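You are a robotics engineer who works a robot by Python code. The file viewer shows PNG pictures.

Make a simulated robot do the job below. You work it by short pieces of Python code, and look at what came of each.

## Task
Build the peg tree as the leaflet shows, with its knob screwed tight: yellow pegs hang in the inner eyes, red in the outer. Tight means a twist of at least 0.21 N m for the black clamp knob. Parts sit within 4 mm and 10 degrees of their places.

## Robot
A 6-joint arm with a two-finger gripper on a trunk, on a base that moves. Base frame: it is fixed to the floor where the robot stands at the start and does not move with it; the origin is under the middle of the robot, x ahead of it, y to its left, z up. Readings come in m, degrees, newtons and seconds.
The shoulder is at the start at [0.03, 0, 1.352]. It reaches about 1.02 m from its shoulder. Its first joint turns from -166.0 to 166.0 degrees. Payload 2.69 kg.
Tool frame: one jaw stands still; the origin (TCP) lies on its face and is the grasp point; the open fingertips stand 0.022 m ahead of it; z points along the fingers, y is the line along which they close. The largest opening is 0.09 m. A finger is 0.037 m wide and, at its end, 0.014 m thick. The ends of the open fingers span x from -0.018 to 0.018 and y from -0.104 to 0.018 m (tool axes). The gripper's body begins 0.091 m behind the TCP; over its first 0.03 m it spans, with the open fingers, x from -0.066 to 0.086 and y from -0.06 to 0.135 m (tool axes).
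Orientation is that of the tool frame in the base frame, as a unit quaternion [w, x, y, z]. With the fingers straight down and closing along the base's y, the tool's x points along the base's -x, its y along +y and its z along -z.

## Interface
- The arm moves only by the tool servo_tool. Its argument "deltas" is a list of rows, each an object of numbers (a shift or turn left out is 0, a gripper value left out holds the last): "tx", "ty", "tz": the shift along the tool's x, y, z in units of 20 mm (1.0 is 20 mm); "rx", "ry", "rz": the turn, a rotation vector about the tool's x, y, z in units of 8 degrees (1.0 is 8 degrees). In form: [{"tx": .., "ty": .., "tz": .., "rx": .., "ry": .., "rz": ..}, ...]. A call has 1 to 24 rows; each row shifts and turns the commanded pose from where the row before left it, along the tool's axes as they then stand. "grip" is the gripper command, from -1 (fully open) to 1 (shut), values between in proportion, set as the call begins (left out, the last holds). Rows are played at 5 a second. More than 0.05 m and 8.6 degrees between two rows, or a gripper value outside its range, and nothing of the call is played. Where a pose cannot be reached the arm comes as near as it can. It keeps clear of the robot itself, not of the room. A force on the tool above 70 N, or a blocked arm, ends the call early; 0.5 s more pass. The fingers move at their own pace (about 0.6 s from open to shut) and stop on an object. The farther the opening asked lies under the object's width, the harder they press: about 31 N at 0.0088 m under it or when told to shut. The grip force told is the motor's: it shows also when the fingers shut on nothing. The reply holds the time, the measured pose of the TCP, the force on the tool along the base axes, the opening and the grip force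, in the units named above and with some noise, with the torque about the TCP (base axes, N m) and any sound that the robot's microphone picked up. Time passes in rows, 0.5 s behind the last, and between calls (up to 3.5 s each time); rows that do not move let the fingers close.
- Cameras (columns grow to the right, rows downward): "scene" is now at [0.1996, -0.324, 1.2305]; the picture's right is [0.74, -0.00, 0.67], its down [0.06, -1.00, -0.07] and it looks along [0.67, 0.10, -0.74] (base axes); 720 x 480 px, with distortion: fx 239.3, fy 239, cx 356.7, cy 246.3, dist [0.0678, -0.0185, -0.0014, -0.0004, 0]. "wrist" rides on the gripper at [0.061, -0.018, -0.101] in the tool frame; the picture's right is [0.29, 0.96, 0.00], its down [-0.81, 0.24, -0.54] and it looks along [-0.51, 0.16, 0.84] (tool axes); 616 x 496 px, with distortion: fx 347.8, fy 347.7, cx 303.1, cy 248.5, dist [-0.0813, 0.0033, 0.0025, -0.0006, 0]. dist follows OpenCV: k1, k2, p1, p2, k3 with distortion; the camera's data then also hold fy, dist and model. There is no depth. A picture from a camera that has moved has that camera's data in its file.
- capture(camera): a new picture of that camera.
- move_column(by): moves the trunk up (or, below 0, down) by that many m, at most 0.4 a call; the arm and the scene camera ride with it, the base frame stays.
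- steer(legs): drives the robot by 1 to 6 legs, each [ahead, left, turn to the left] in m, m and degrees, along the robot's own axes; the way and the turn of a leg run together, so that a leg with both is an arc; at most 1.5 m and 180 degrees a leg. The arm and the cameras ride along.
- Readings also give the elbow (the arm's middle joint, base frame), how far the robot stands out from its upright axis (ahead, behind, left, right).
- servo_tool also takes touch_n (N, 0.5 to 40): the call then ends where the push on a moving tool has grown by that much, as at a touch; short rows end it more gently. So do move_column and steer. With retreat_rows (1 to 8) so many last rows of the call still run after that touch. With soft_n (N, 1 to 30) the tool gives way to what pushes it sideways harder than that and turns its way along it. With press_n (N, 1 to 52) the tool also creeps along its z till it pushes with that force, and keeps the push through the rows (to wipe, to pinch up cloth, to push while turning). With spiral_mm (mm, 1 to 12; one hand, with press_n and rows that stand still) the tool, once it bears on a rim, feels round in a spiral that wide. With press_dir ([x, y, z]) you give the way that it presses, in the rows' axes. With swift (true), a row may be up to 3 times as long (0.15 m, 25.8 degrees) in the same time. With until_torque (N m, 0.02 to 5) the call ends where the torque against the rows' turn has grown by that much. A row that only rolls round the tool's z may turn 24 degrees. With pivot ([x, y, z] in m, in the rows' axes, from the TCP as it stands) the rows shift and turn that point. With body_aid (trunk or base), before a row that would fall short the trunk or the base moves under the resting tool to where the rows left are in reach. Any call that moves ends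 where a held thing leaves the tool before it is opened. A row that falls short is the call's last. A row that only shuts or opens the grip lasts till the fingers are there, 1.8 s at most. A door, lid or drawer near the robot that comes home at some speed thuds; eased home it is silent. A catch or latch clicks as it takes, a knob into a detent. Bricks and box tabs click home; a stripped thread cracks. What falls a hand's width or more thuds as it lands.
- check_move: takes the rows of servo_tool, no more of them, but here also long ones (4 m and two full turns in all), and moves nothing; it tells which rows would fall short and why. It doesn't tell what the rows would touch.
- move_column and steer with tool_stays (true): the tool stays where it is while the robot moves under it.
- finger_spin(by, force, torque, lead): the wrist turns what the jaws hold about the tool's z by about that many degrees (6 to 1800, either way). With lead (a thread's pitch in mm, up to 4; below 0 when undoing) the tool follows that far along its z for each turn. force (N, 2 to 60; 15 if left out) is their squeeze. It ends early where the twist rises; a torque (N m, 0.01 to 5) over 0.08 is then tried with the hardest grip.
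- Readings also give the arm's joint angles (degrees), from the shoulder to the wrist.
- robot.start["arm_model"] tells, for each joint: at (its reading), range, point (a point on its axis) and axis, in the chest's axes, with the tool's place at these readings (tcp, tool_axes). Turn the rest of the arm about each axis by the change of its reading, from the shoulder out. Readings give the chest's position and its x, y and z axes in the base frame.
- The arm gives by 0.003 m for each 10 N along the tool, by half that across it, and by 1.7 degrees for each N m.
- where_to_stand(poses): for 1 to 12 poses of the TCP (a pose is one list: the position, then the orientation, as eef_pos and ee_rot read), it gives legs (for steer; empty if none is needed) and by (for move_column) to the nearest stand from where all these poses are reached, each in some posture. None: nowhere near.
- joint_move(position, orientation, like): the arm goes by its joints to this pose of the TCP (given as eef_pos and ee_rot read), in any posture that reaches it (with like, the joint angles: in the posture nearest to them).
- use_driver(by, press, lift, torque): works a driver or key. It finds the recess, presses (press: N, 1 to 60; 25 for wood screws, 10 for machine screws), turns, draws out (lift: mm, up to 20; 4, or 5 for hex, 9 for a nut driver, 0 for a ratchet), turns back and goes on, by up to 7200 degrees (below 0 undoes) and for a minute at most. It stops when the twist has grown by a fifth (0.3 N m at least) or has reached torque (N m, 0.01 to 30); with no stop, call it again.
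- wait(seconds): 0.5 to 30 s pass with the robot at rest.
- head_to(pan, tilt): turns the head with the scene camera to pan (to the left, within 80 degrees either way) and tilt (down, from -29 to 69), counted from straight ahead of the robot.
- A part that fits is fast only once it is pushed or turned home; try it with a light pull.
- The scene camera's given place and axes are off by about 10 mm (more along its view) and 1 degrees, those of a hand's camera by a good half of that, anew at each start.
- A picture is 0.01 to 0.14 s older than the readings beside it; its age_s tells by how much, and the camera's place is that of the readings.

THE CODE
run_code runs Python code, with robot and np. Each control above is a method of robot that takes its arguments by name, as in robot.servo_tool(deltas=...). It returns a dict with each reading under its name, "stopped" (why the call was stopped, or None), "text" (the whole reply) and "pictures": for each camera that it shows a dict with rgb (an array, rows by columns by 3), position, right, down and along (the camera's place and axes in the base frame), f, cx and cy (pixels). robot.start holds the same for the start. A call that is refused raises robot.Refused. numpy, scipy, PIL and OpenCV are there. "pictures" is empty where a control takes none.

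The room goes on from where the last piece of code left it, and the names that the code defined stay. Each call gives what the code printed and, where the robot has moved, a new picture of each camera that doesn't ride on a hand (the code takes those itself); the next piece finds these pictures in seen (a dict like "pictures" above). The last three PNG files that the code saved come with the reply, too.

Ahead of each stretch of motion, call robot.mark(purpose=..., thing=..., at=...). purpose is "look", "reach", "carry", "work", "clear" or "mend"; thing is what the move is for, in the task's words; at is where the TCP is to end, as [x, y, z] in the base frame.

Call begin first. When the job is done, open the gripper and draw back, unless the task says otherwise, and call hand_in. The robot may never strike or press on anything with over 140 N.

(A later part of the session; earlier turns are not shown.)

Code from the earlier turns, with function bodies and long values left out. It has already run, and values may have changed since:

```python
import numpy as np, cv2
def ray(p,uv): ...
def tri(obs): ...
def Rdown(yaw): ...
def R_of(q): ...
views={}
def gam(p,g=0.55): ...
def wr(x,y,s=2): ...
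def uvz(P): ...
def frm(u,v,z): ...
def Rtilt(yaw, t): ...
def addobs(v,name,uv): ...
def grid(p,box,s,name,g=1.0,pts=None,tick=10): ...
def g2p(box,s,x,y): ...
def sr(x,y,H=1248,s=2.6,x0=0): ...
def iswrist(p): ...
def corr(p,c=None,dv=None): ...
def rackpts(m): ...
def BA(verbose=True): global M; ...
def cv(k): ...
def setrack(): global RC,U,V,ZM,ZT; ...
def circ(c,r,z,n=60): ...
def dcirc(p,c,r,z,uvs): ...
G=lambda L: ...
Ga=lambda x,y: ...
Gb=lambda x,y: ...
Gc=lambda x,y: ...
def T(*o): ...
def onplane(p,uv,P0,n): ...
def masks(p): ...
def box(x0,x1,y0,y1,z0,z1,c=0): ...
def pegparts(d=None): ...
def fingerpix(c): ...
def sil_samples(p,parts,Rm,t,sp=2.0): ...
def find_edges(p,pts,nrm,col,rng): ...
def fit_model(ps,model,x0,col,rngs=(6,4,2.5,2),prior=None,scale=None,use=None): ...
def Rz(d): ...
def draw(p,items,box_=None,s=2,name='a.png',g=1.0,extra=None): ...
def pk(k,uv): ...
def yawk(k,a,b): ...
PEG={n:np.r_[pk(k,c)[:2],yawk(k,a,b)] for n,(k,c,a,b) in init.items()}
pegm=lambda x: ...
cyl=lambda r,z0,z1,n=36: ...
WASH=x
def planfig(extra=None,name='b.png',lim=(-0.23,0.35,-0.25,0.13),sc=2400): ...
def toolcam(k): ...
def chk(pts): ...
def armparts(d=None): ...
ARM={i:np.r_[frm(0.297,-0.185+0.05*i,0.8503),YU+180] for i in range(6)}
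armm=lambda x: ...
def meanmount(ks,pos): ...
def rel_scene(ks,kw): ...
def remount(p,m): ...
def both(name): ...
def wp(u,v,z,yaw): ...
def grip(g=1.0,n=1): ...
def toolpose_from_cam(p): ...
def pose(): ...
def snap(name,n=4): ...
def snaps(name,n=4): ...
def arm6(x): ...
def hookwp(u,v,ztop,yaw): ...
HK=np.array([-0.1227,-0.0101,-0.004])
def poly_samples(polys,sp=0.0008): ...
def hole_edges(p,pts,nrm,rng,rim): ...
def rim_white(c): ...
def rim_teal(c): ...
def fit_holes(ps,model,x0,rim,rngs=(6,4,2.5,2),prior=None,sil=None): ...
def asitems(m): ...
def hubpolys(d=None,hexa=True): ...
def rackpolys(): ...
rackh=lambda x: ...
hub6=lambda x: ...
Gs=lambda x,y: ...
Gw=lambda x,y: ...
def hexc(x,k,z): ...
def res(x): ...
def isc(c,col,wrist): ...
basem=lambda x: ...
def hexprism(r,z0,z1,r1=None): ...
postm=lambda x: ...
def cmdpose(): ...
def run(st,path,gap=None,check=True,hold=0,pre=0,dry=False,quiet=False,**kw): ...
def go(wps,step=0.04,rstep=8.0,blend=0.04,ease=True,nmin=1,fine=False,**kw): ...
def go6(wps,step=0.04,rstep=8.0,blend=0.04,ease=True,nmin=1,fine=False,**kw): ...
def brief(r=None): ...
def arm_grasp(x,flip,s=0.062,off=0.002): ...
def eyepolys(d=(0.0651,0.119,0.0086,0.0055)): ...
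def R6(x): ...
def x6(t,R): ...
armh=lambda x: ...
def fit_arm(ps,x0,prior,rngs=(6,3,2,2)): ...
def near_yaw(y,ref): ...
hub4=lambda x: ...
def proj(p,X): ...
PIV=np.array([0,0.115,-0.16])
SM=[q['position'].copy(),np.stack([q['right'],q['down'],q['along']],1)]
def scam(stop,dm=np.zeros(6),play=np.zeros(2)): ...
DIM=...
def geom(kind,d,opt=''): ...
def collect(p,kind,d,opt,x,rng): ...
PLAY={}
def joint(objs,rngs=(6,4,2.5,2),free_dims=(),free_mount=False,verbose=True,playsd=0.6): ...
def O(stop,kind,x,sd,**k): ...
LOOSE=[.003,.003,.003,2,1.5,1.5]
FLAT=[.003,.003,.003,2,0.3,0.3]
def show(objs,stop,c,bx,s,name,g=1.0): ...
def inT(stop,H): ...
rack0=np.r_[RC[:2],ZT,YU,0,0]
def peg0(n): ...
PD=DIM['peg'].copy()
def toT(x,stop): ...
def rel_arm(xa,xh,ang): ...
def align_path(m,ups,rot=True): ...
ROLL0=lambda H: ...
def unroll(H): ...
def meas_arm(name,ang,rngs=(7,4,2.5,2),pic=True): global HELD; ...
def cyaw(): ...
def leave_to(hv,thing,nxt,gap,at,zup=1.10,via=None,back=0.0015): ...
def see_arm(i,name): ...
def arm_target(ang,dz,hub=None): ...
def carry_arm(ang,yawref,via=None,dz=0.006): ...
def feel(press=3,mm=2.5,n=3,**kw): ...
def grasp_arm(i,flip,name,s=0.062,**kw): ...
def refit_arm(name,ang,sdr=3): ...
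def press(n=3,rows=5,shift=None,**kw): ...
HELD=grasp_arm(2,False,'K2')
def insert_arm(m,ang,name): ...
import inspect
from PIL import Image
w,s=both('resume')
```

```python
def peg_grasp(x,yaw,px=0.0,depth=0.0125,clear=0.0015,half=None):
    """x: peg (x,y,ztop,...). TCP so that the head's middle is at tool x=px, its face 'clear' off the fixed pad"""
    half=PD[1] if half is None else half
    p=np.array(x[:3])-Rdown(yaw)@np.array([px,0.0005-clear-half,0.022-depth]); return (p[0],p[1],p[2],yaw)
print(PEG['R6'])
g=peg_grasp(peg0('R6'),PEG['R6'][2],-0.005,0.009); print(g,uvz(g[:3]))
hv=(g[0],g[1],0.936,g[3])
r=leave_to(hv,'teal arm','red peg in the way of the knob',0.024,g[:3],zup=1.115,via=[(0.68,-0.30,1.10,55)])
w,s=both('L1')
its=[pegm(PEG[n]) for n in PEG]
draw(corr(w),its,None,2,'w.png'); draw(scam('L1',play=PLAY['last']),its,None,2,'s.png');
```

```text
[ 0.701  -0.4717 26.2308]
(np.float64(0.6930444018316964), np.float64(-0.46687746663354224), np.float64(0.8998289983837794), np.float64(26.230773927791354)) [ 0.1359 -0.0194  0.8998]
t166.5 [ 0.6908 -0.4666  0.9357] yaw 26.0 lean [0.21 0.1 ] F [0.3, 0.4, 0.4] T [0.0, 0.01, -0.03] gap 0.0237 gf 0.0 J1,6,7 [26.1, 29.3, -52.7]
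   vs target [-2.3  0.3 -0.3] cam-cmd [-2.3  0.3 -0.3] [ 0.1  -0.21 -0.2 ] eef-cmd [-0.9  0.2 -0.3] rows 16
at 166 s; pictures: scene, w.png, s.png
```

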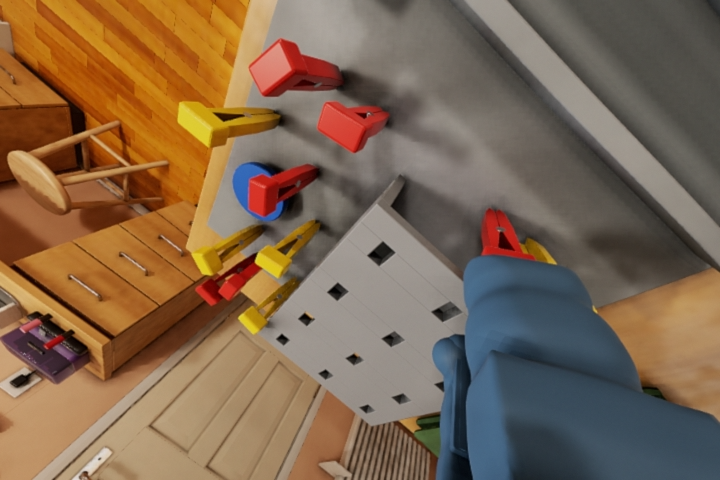

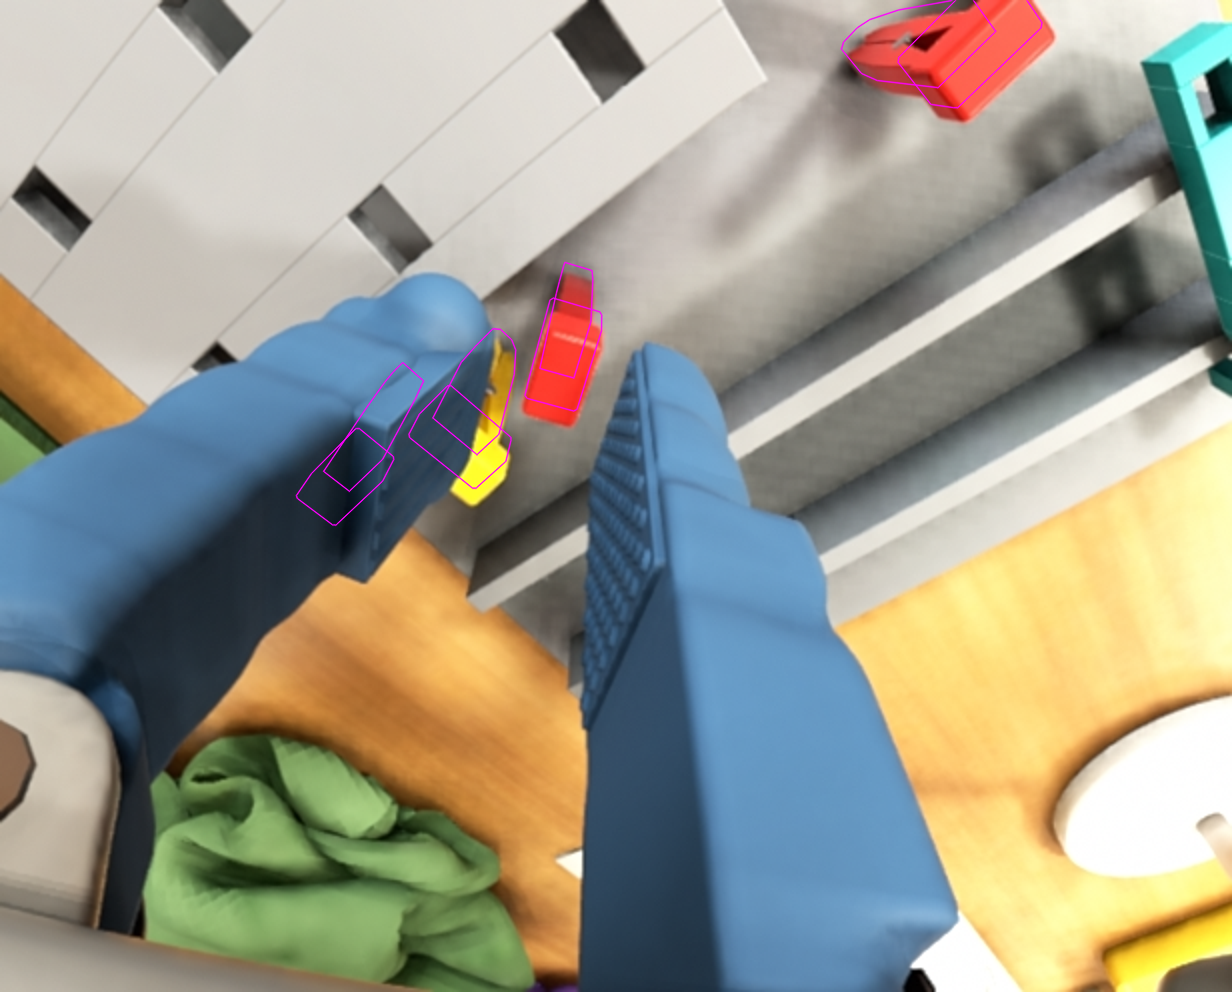

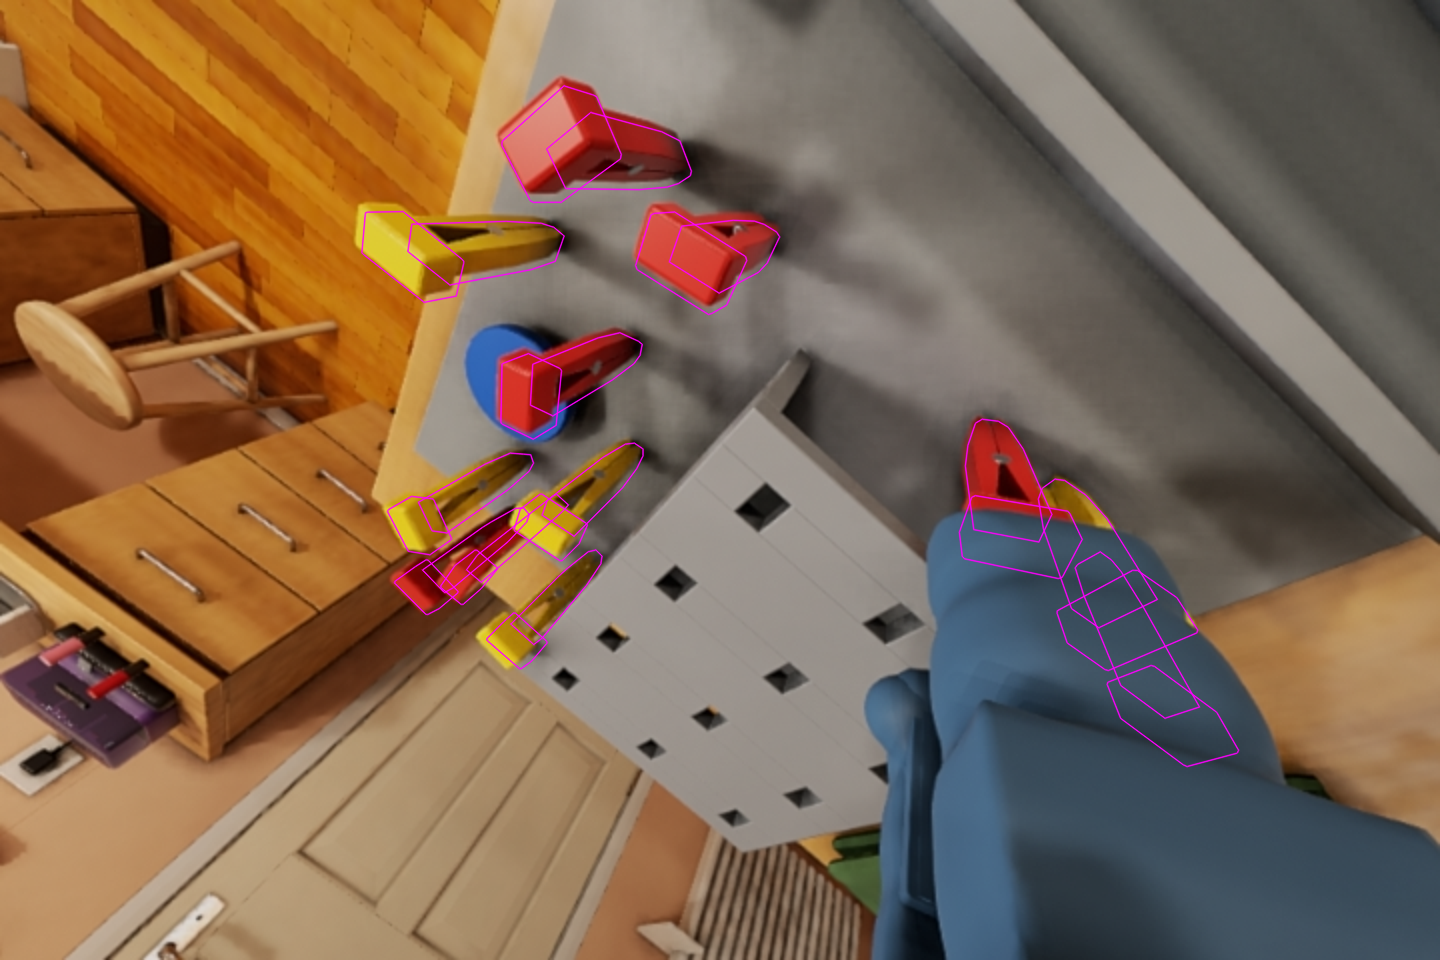

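```python
PSD=[.004,.004,.003,5,0.6,0.6]
ob=[O('L1','rack',rack0,[.004,.004,.004,1,0.4,0.4],name='rack')]+[O('L1','peg',peg0(n),PSD,opt=n[0].lower(),name=n,cams=c) for n,c in [('R6','ws'),('R2','ws'),('R1','s'),('Y1','s'),('Y2','s'),('R3','s'),('Y5','w')]]
x,idx,cov=joint(ob,rngs=(10,7,4,2.5,2))
for i,o in enumerate(ob): print(o['name'],uvz(o['fit'][:3]),toT(o['fit'],'L1')[0],np.sqrt(np.diag(cov)[idx[i]])[:3]*1000)
show(ob,'L1','w',(150,0,560,300),3,'w.png'); show(ob,'L1','s',(160,20,600,440),2.5,'s.png');
```

```text
L1 rack rack [ 0.6878 -0.604   0.8776 79.6627 -0.0033 -0.0556] [('w', 201, 0.32), ('s', 539, 0.2)]
L1 peg R6 [ 0.7012 -0.4718  0.8871 24.3351 -0.0383  0.2856] [('w', 70, 0.19), ('s', 48, 0.29)]
L1 peg R2 [ 0.5896 -0.4559  0.8869  0.8345 -0.083   0.0489] [('w', 84, 0.23), ('s', 72, 0.21)]
L1 peg R1 [ 0.5485 -0.4511  0.887  51.8058 -0.0019  0.0963] [('s', 90, 0.23)]
L1 peg Y1 [ 0.5079 -0.5011  0.8872 -8.1562 -0.046  -0.0771] [('s', 75, 0.22)]
L1 peg Y2 [ 0.5764 -0.5748  0.8864 -2.3008 -0.1652  0.004 ] [('s', 65, 0.3)]
L1 peg R3 [ 0.5551 -0.5227  0.887  99.0296 -0.0472 -0.0769] [('s', 73, 0.32)]
L1 peg Y5 [ 0.7377 -0.4762  0.8873 87.7223  0.1542 -0.0708] [('w', 40, 0.21)]
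play {'L1': [-0.14, -0.06]}
rack [-0.0001 -0.0005  0.8776] [ 0.0632 -0.1222  0.0579] [0.0769 0.0708 0.1843]
R6 [ 0.1324 -0.0106  0.8871] [-0.0068 -0.0093  0.0486] [0.2233 0.1479 0.4926]
R2 [ 0.1285 -0.1232  0.8869] [0.0864 0.054  0.0484] [0.1386 0.1089 0.283 ]
R1 [ 0.126  -0.1645  0.887 ] [0.1212 0.0764 0.0482] [0.6844 0.2829 0.947 ]
Y1 [ 0.0696 -0.1957  0.8872] [0.1797 0.0492 0.0478] [1.1938 0.8467 1.3297]
Y2 [ 0.0091 -0.1153  0.8864] [ 0.1505 -0.0471  0.0487] [0.6461 1.597  1.298 ]
R3 [ 0.0567 -0.1454  0.887 ] [0.1467 0.0091 0.0481] [0.7659 0.9956 1.1659]
Y5 [0.1346 0.0261 0.8873] [-0.0377 -0.0292  0.0486] [1.332  0.6383 2.1398]
at 166 s; pictures: w.png, s.png
```

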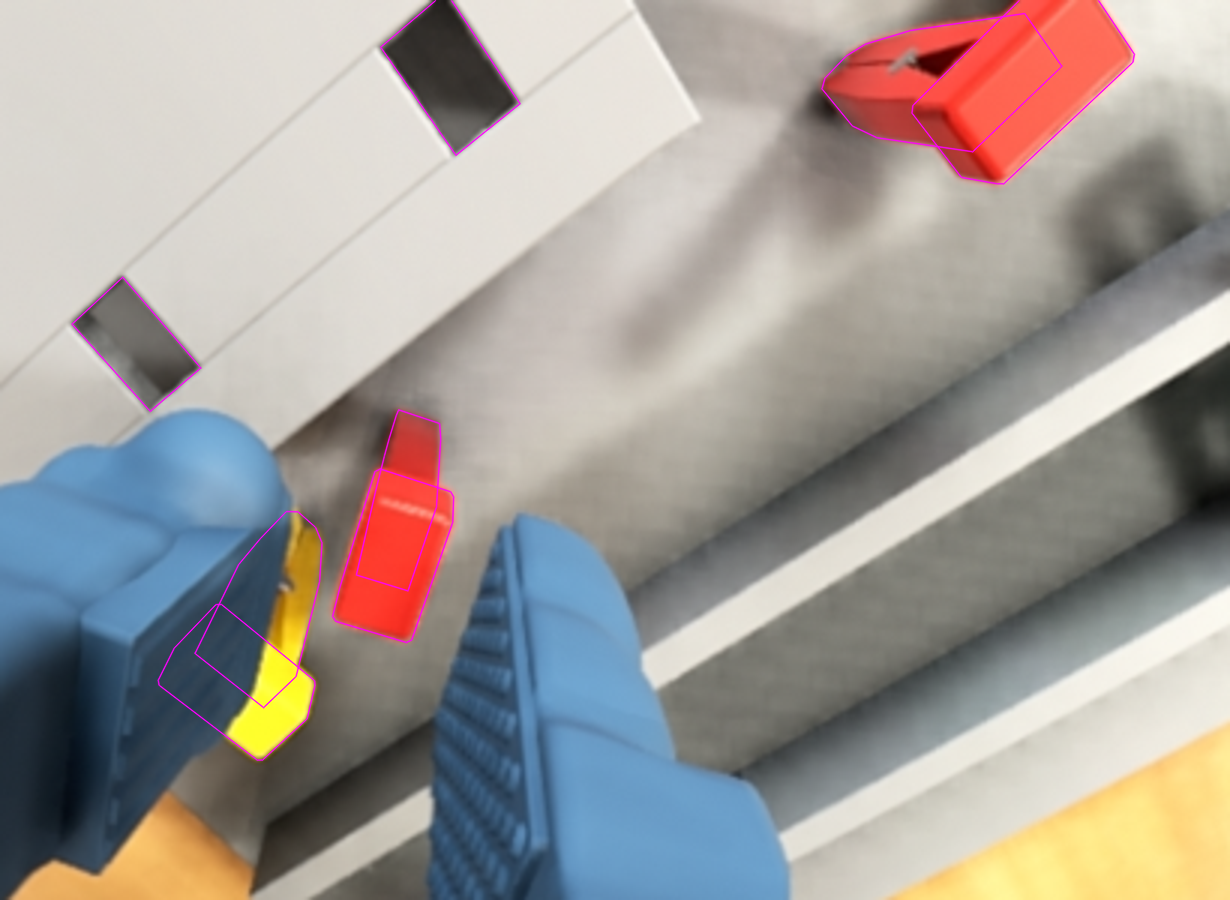

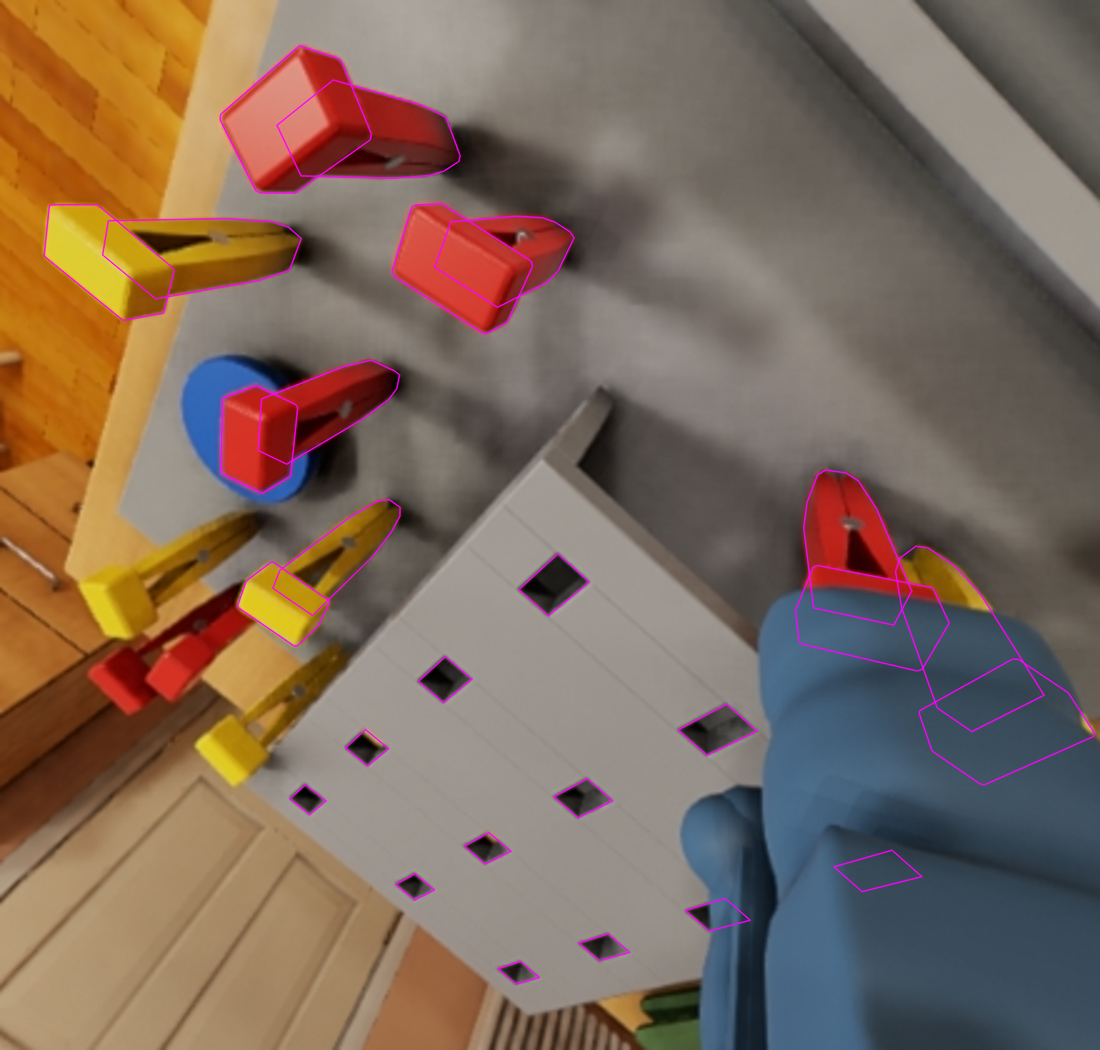

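```python
def incam(stop,p):
    q=dict(p); R=views[stop]['R']; t=views[stop]['tcp']; q['position']=R.T@(p['position']-t)
    for n in ('right','down','along'): q[n]=R.T@p[n]
    return q
TW=incam('L1',corr(views['L1'])); TS=incam('L1',scam('L1',play=PLAY['L1']))
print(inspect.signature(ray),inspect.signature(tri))
ew=[(140,432),(170,413),(200,408),(235,416),(262,436),(282,468)]
es=[(683,835),(687,816),(697,803),(712,795),(686,852),(696,866)]
RW=[ray(TW,(150+a/3-.5,b/3-.5)) for a,b in ew]; RS=[ray(TS,(160+a/2.5-.5,20+b/2.5-.5)) for a,b in es]
print(RW[0])
from scipy.optimize import least_squares
def f(z):
    o=[]
    for T,RR in ((TW,RW),(TS,RS)):
        for d in RR:
            d=np.array(d).reshape(-1)[-3:]; d=d/np.linalg.norm(d); v=z[:3]-T['position']; o.append(np.linalg.norm(v-(v@d)*d)-z[3])
    return np.array(o)*1000
r=least_squares(f,[0.01,-0.03,0.014,0.008]); print(r.x,r.fun.round(2))
# fixed finger outline on the x=+0.0185 face
for px in [(648,342),(690,365),(722,420),(748,505),(800,522),(828,600),(860,660),(930,840),(957,920)]:
    d=np.array(ray(TW,(px[0]/2,px[1]/2))).reshape(-1)[-3:]
    print(px,[ (TW['position']+d*(xx-TW['position'][0])/d[0]).round(4) for xx in (0.0185,0.014)])
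```

```text
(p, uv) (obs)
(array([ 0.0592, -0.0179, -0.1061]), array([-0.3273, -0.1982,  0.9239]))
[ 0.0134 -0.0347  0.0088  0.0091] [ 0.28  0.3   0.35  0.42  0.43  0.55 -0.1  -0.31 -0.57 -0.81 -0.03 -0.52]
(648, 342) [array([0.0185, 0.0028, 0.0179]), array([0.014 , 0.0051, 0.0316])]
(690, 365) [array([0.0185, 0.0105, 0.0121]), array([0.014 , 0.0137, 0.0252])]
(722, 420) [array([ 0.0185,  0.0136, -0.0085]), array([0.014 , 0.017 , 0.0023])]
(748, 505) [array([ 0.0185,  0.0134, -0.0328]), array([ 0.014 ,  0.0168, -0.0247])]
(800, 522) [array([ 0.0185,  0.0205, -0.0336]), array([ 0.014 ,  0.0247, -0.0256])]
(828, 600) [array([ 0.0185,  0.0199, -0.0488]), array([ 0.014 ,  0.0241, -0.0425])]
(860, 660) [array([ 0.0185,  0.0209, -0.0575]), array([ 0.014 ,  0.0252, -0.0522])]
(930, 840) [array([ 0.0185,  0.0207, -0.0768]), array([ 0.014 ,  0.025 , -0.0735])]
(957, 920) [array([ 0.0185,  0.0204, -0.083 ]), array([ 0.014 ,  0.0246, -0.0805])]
at 166 s; pictures: none, as the robot has not moved
```

```python
a=np.array(Image.fromarray(gam(views['L1'],0.75)).crop((150,120,290,310)).resize((840,1140),Image.BICUBIC))
b=np.array(Image.fromarray(gam(views['sL1'],0.6)).crop((420,300,500,480)).resize((507,1140),Image.BICUBIC))
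Image.fromarray(np.hstack([a,b])).save('a.png')
def onx(T,uv,xx): p,d=ray(T,uv); return p+d*(xx-p[0])/d[0]
c3=lambda a,b:(150+a/3-.5,b/3-.5)
for w_ in (0.015,0.0165,0.0185):
    print(w_,onx(TW,c3(130,635),w_),onx(TW,c3(105,872),-w_),onx(TW,c3(275,528),w_),onx(TW,c3(190,528),w_),onx(TW,c3(80,600),w_))
```

```text
0.015 [ 0.015  -0.0327 -0.0295] [-0.015  -0.0326 -0.025 ] [ 0.015  -0.0252  0.0006] [ 0.015  -0.0331 -0.0053] [ 0.015  -0.038  -0.0259]
0.0165 [ 0.0165 -0.0322 -0.0321] [-0.0165 -0.0329 -0.0234] [ 0.0165 -0.0249 -0.003 ] [ 0.0165 -0.0326 -0.0087] [ 0.0165 -0.0373 -0.0286]
0.0185 [ 0.0185 -0.0315 -0.0356] [-0.0185 -0.0333 -0.0212] [ 0.0185 -0.0246 -0.0078] [ 0.0185 -0.0319 -0.0133] [ 0.0185 -0.0364 -0.0322]
at 166 s; pictures: a.png
```

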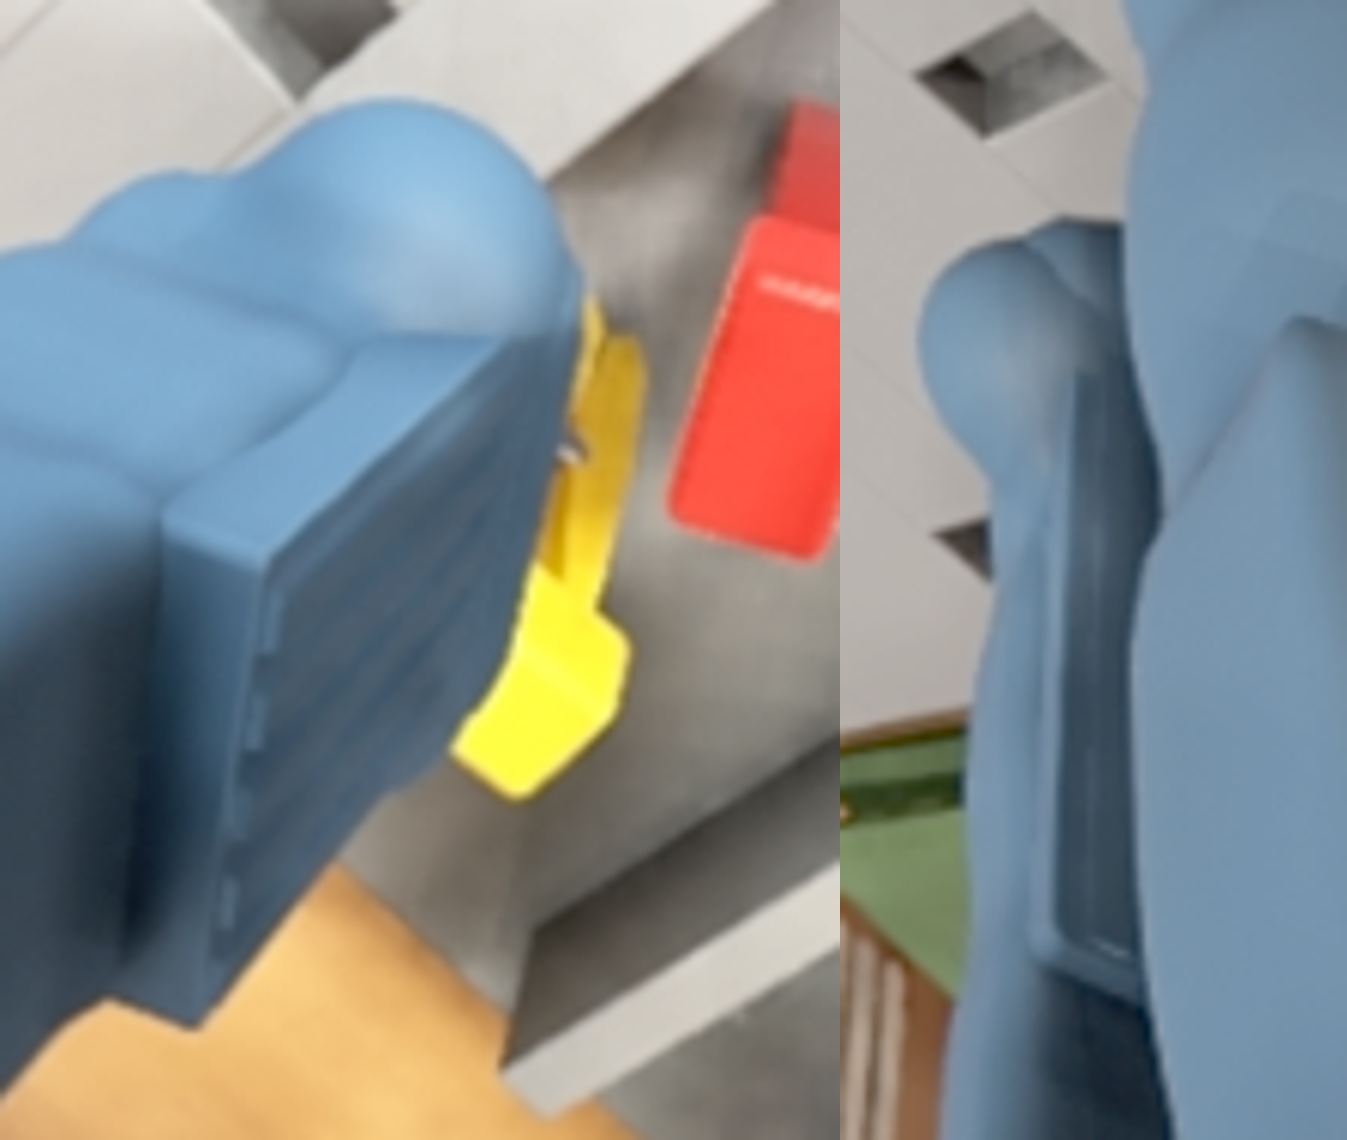

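```python
print(onx(TW,(247,165.8),0.010),onx(TW,(247,165.8),0.012))
for o in ob[1:3]: PEG[o['name']]=o['fit'][[0,1,3]].copy()
xp=ob[1]['fit'].copy()
g=peg_grasp(xp,xp[3],-0.004,0.0082,0.002); print(g)
robot.mark(purpose='reach',thing='red peg in the way of the knob',at=[float(v) for v in g[:3]])
r=go([(g[0],g[1],g[2]+0.016,g[3]),g],step=0.008,blend=0.005,fine=True,touch_n=2.5)
both('L2')
ob2=[O('L2','rack',rack0,[.004,.004,.004,1,0.4,0.4],name='rack')]+[O('L2','peg',peg0(n),PSD,opt=n[0].lower(),name=n,cams=c) for n,c in [('R6','ws'),('R2','ws'),('Y5','w')]]
joint(ob2,rngs=(9,6,4,2.5,2))
for o in ob2: print(o['name'],uvz(o['fit'][:3]),toT(o['fit'],'L2')[0])
show(ob2,'L2','w',(150,40,450,340),3,'w.png');
```

```text
[ 0.01   -0.0254  0.0237] [ 0.012  -0.0251  0.0184]
(np.float64(0.6941007071134112), np.float64(-0.46592630051551176), np.float64(0.9009415072202313), np.float64(24.33510814147468))
t168.4 [ 0.6941 -0.4677  0.9011] yaw 24.3 lean [ 0.06 -0.14] F [-0.4, -0.3, 0.6] T [0.01, -0.02, 0.03] gap 0.0237 gf 0.0 J1,6,7 [25.7, 26.3, -50.2]
   vs target [-0.  -1.8  0.1] cam-cmd [-1.7 -1.5 -0.1] [-0.14 -0.06  0.01] eef-cmd [-0.8 -1.3 -1. ] rows 6
L2 rack rack [ 0.6877 -0.6058  0.8775 79.6866 -0.012  -0.1425] [('w', 114, 0.57), ('s', 496, 0.23)]
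L2 peg R6 [ 0.7012 -0.4733  0.8865 24.2121  0.1307  0.2199] [('w', 85, 0.29), ('s', 31, 0.34)]
L2 peg R2 [ 0.5889 -0.4582  0.8854  0.7953 -0.1893  0.6657] [('w', 70, 0.45), ('s', 101, 0.2)]
L2 peg Y5 [ 0.7377 -0.4777  0.8867 87.3095  0.107  -0.1303] [('w', 58, 0.19)]
play {'L2': [-0.2, -0.03]}
rack [-0.0019 -0.0003  0.8775] [ 0.0628 -0.1232  0.0238]
R6 [ 0.131  -0.0103  0.8865] [-0.0042 -0.008   0.0146]
R2 [ 0.1261 -0.1234  0.8854] [0.0919 0.052  0.0155]
Y5 [0.133  0.0264 0.8867] [-0.0356 -0.0271  0.0144]
at 168 s; pictures: scene, w.png
```

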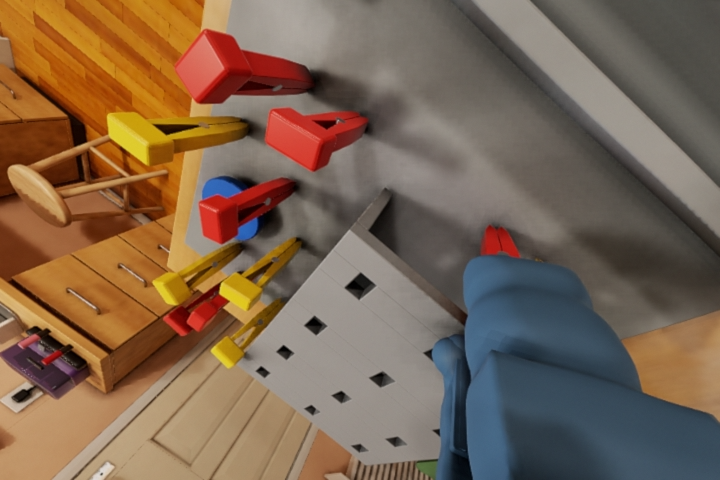

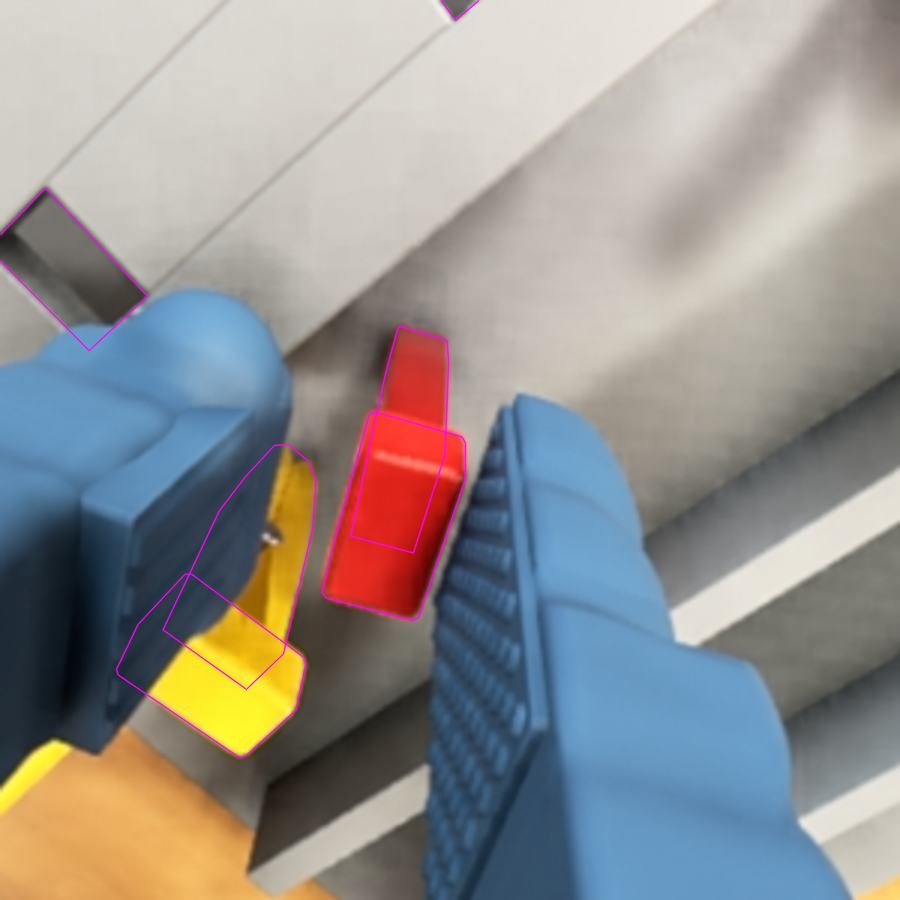

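```python
grip(1.0)
def held_peg(name,col,H0=None,rngs=(9,6,4,2.5,2),extra=(),sd=(.002,.0015,.002,1.5,3,3)):
    both(name)
    H0=H0 or (np.array([0,-0.0063,0.011]),np.diag([-1.,1,-1]))
    ob=[O(name,'peg',inT(name,H0),sd,opt=col,name='held')]+list(extra)
    joint(ob,rngs=rngs,verbose=False); PLAY['last']=PLAY[name]; H=toT(ob[0]['fit'],name)
    print('   head in tool',H[0],'tip',H[0]+H[1]@[0,0,-PD[3]],'lean',np.degrees(H[1][:2,2]).round(2),'yaw',np.degrees(np.arcsin(H[1][1,0])).round(2),ob[0]['q'])
    return H,ob
HP,ob=held_peg('L3','r',(np.array([-0.0042,-0.0063,0.0146]),np.diag([-1.,1,-1])),extra=[O('L3','rack',rack0,[.004,.004,.004,1,0.4,0.4],name='rack')])
a=show(ob,'L3','w',(200,80,400,300),4,None); b=show(ob,'L3','s',(400,160,600,380),4,None); Image.fromarray(np.hstack([a,b])).save('a.png')
```

```text
t169.2 [ 0.6939 -0.4674  0.9012] yaw 24.3 lean [ 0.01 -0.08] F [-0.1, 0.0, 0.0] T [-0.02, -0.03, 0.03] gap 0.0004 gf 23.2 J1,6,7 [25.7, 26.4, -50.2]
    ['mean force: [-0.11, 0.18, -0.07]']
   head in tool [-0.0043 -0.0074  0.0141] tip [-0.0037 -0.0079  0.0931] lean [-0.45  0.38] yaw 0.22 [('w', 15, 0.48), ('s', 30, 0.25)]
at 169 s; pictures: scene, a.png
```

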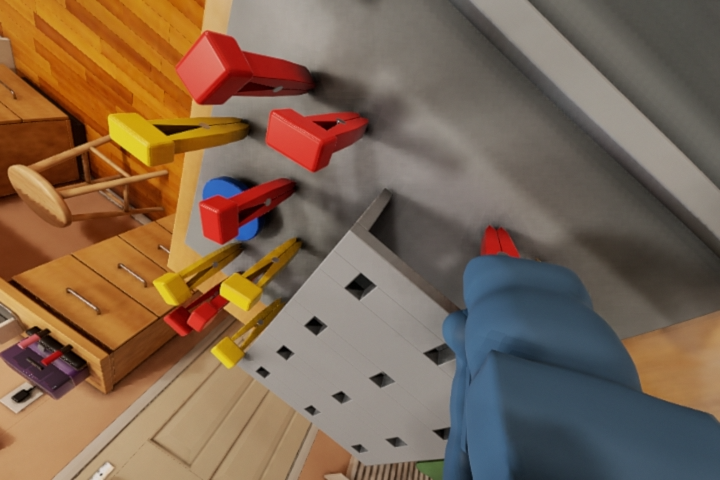

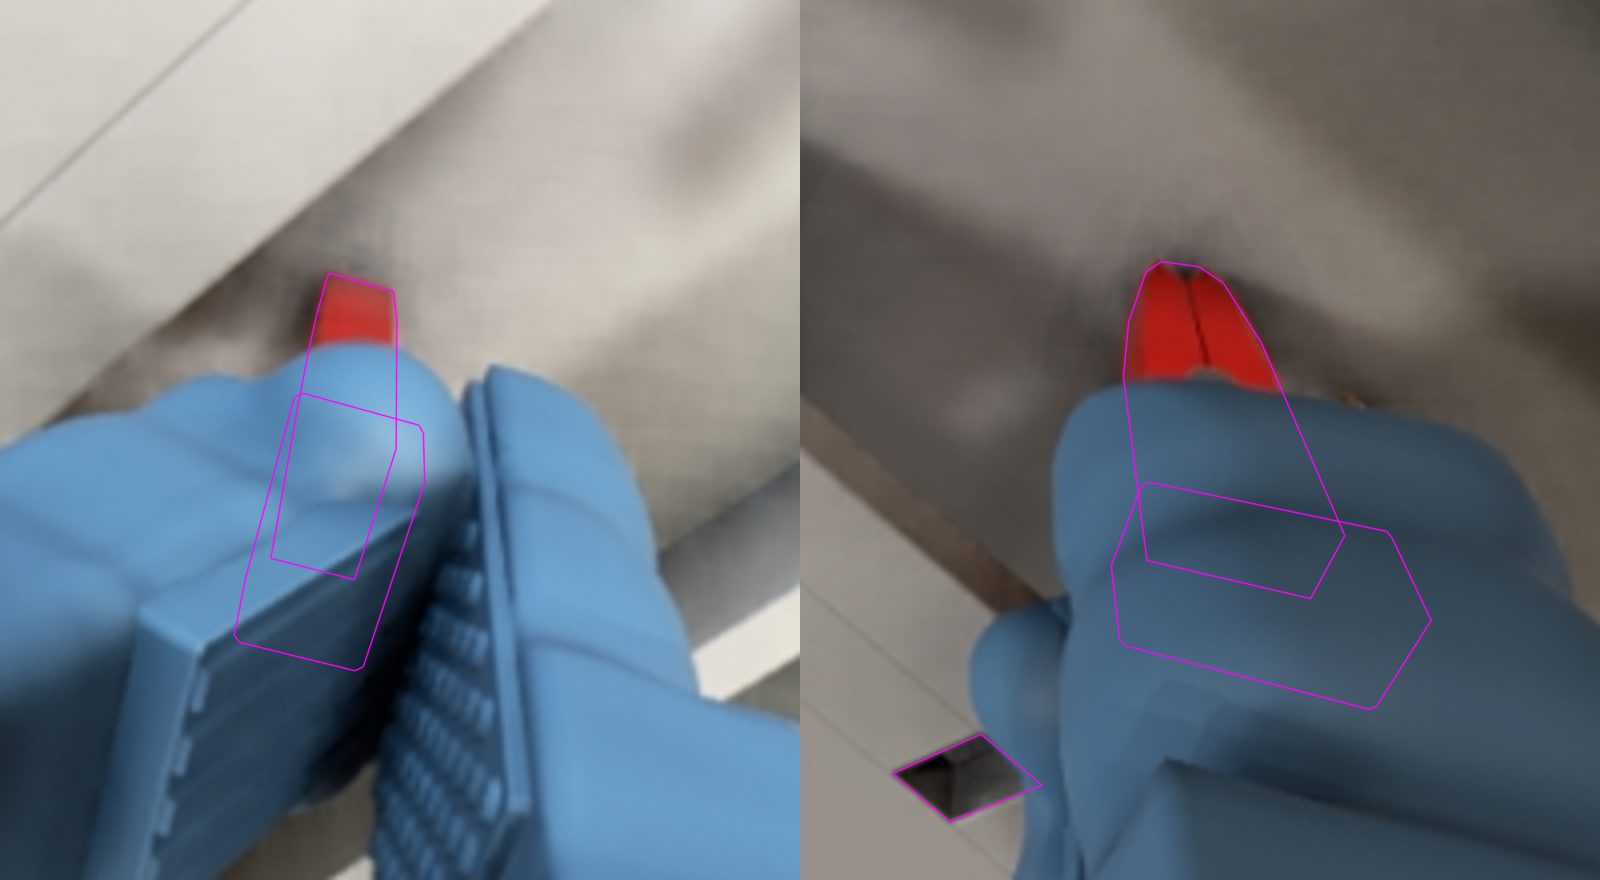

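```python
print(views['L3'].keys())
ks=[k for k in views if iswrist(views[k])]
print([(k,views[k].get('gap')) for k in ks])
ims=[Image.fromarray(gam(views[k],0.8)) for k in ['A1','L1','resume','L3']]
Image.fromarray(np.vstack([np.hstack([np.array(i.resize((770,620),Image.BICUBIC)) for i in ims[j:j+2]]) for j in (0,2)])).save('a.png')
ims=[Image.fromarray(gam(views['s'+k],0.7)).crop((330,200,650,480)) for k in ['B1','L1','resume','L3']]
Image.fromarray(np.vstack([np.hstack([np.array(i.resize((768,672),Image.BICUBIC)) for i in ims[j:j+2]]) for j in (0,2)])).save('b.png')
print(robot.start.keys())
```

```text
dict_keys(['position', 'right', 'down', 'along', 'f', 'cx', 'cy', 'fy', 'dist', 'model', 'age_s', 'rgb', 'tcp', 'R', 'gap'])
[('W1', None), ('A1', 0.0901), ('W0', None), ('A1b', 0.0901), ('A2', 0.0901), ('B1', 0.0901), ('B2', 0.0901), ('C1', 0.03), ('C2', 0.0259), ('C3', 0.0181), ('D1', 0.0181), ('D2', 0.0181), ('D3', 0.0181), ('D4', 0.0181), ('D5', 0.0181), ('E1', 0.072), ('E2', 0.0577), ('F1', 0.0577), ('F2', 0.0577), ('F3', 0.0577), ('G1', 0.0675), ('G2', 0.0182), ('G3', 0.0178), ('G4', 0.0178), ('G5', 0.0178), ('G6', 0.0178), ('G7', 0.0178), ('H1', 0.026), ('H2', 0.018), ('H3', 0.018), ('H4', 0.0182), ('I1', 0.0273), ('I2', 0.0174), ('I3', 0.0174), ('I4', 0.0174), ('I5', 0.0174), ('I6', 0.0173), ('J1', 0.0265), ('J2', 0.018), ('J3', 0.018), ('J4', 0.018), ('K1', 0.0261), ('K2', 0.0179), ('K3', 0.0179), ('K4', 0.0179), ('resume', 0.0179), ('L1', 0.0237), ('L2', 0.0237), ('L3', 0.0004)]
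dict_keys(['stopped', 'text', 'time_s', 'eef_pos', 'ee_rot', 'contact_force', 'wrist_torque', 'finger_gap', 'grip_force', 'joint angles', 'elbow', 'trunk travel left (down, up)', 'robot x, y, heading', 'stands out', 'chest position', 'chest axes', 'head pan, tilt', 'pictures', 'arm_model'])
at 169 s; pictures: a.png, b.png
```

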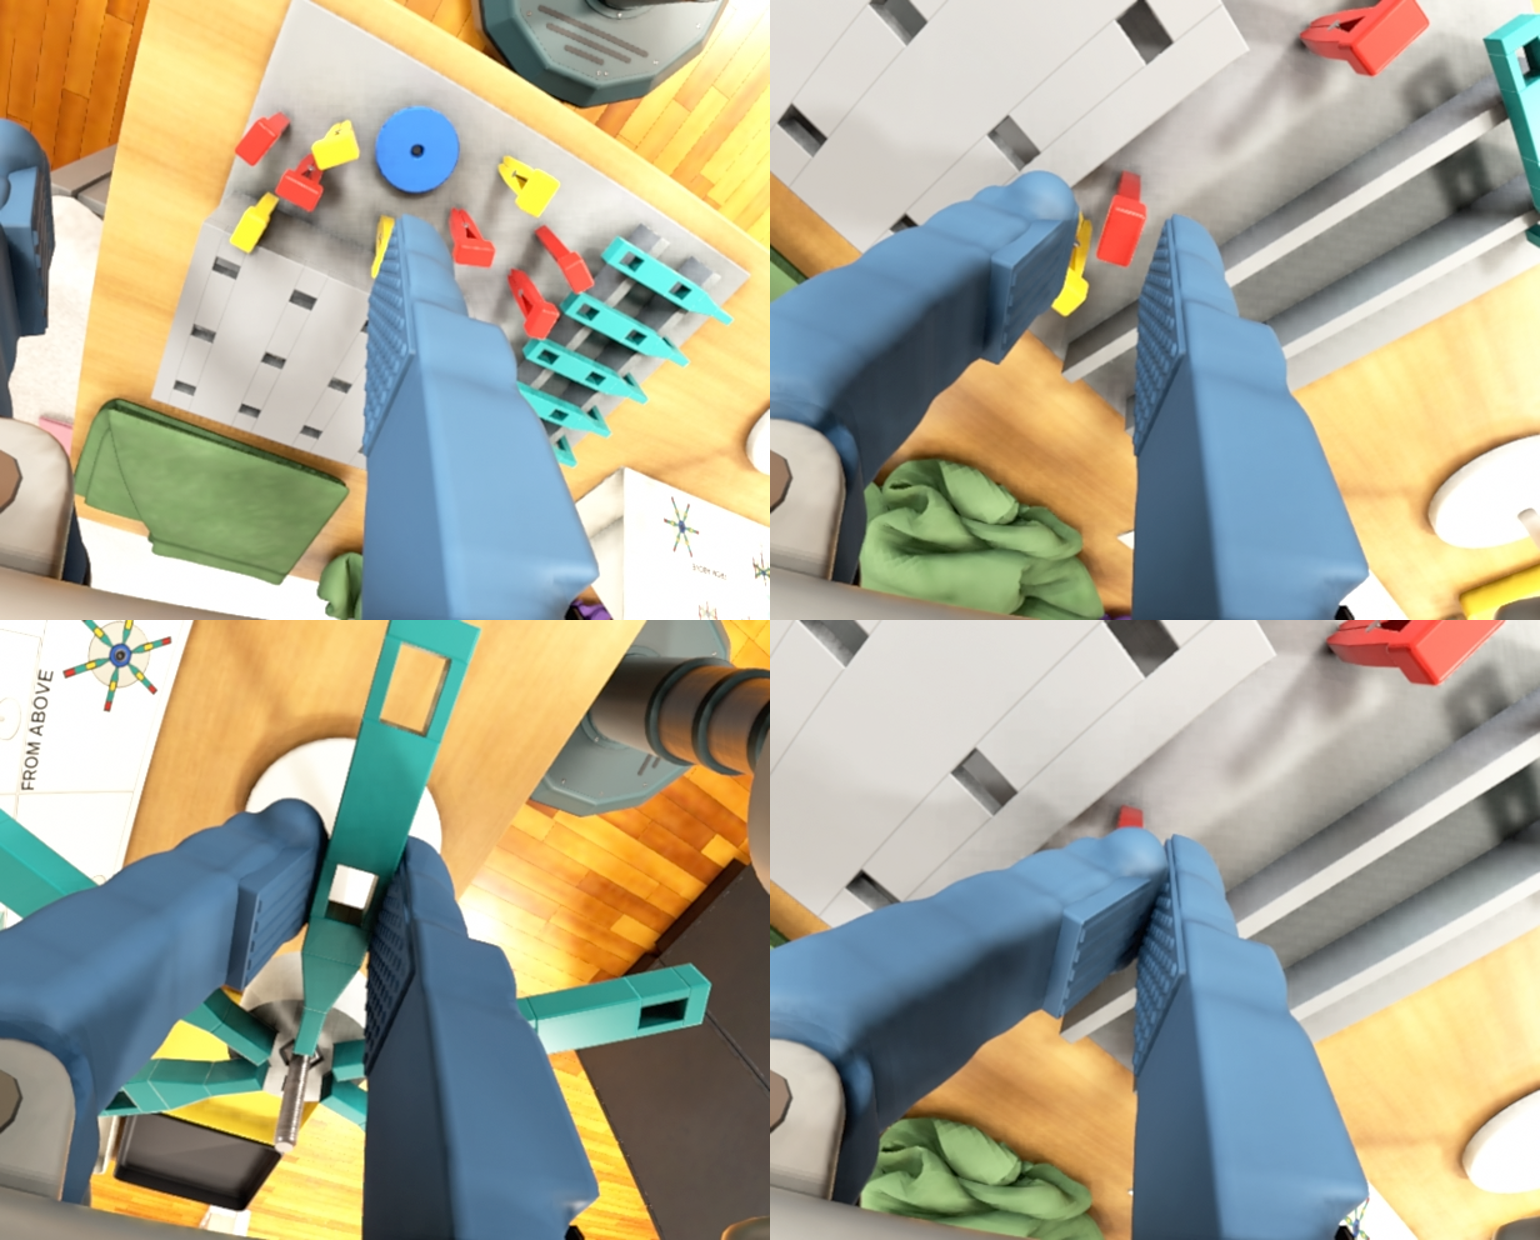

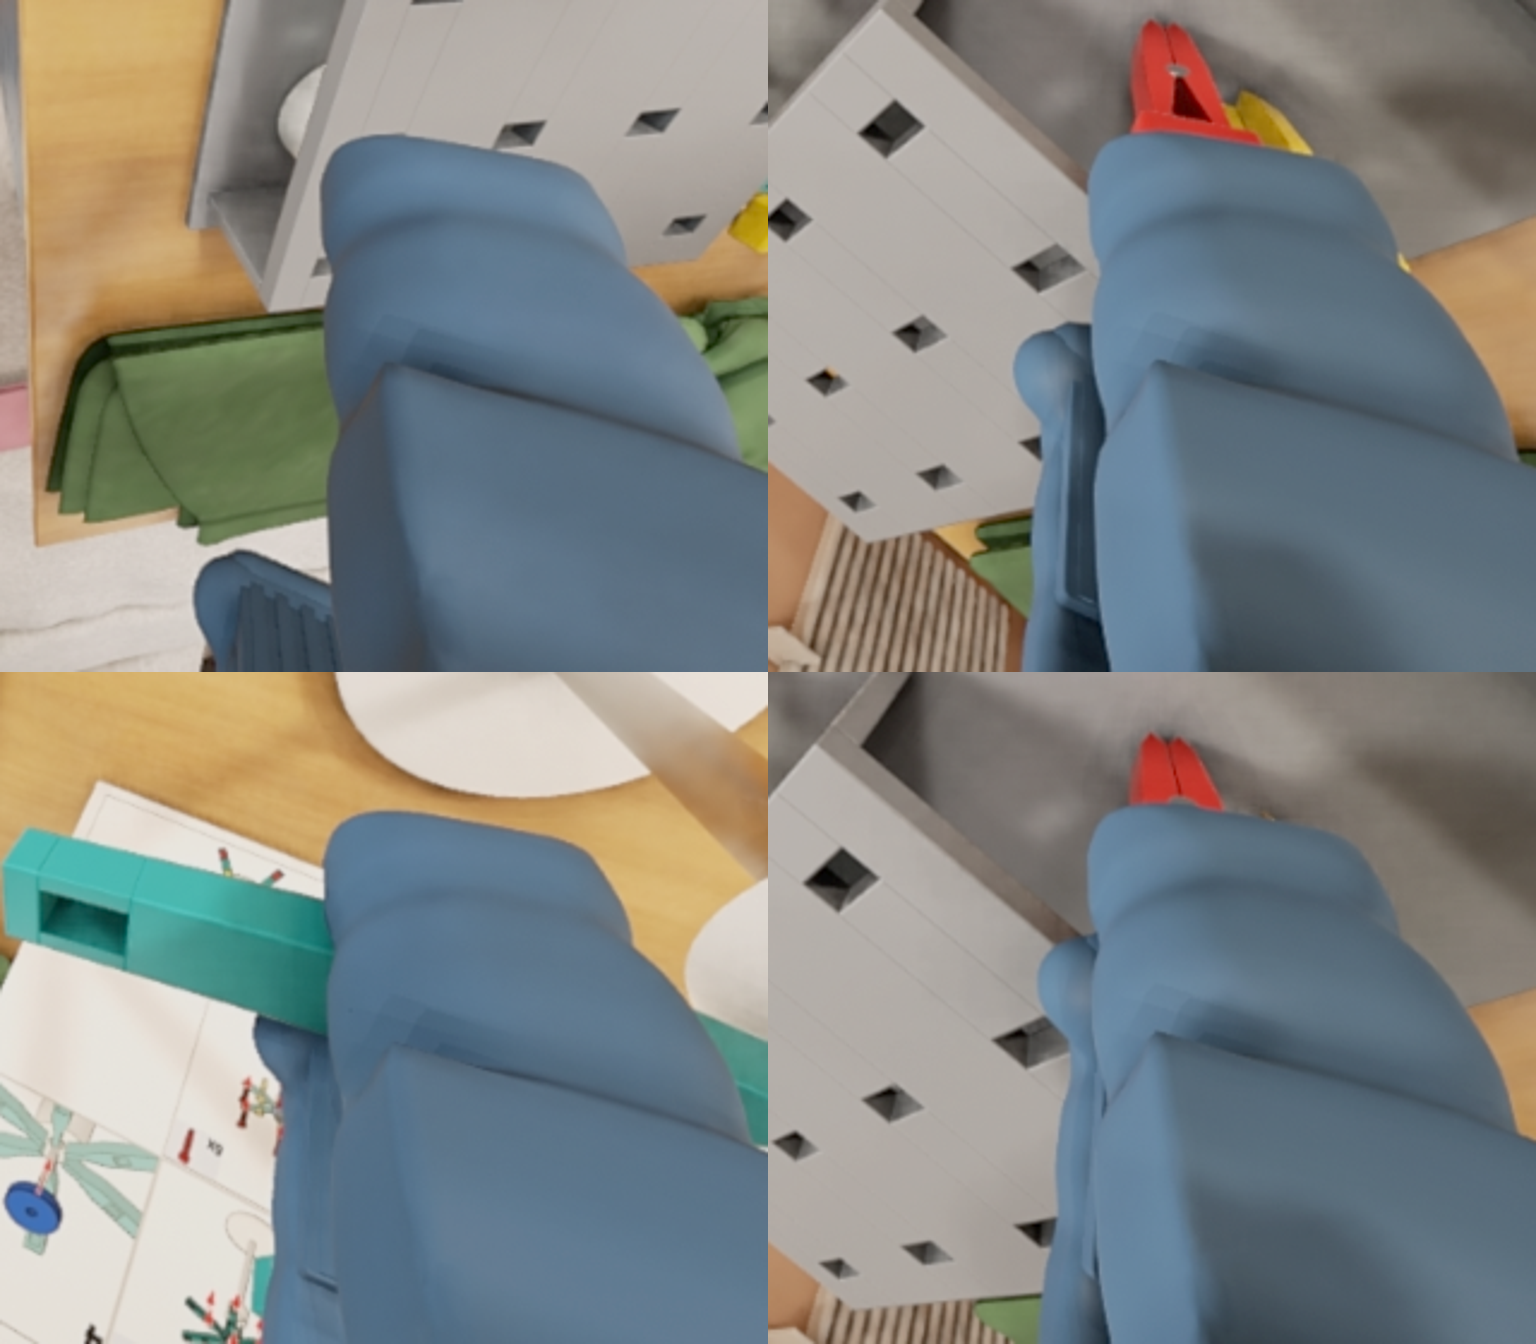

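```python
from PIL import ImageDraw
def crop_t(p,b,s,g=0.75,lab=''):
    im=Image.fromarray(gam(p,g)).crop(b).resize((int((b[2]-b[0])*s),int((b[3]-b[1])*s)),Image.BICUBIC); d=ImageDraw.Draw(im)
    for x in range((b[0]//20+1)*20,b[2],20): d.line([((x+.5-b[0])*s,0),((x+.5-b[0])*s,10)],fill=(255,0,0)); d.text(((x+.5-b[0])*s+2,10),str(x),fill=(255,0,0))
    for y in range((b[1]//20+1)*20,b[3],20): d.line([(0,(y+.5-b[1])*s),(10,(y+.5-b[1])*s)],fill=(255,0,0)); d.text((12,(y+.5-b[1])*s-5),str(y),fill=(255,0,0))
    d.text((40,30),lab,fill=(255,0,255)); return np.array(im)
BX={'L3':(210,150,340,330),'L1':(150,120,280,300),'E2':(40,95,170,275),'E1':(0,90,130,270),'B1':(0,90,130,270),'C1':(130,115,260,295)}
A=[crop_t(views[k],b,4,lab=k+' %s'%(b,)) for k,b in BX.items()]
Image.fromarray(np.vstack([np.hstack(A[:3]),np.hstack(A[3:])])).save('a.png')
A=[crop_t(views['s'+k],(400,290,500,480),4,0.6,lab=k) for k in BX]
Image.fromarray(np.vstack([np.hstack(A[:3]),np.hstack(A[3:])])).save('b.png')
print({k:PLAY.get(k) for k in BX})
```

```text
{'L3': array([-0.157 , -0.0292]), 'L1': array([-0.1375, -0.0576]), 'E2': array([0.1057, 0.0574]), 'E1': array([0.0642, 0.0245]), 'B1': array([-0.1063,  0.0506]), 'C1': array([0.0356, 0.0858])}
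at 169 s; pictures: a.png, b.png
```

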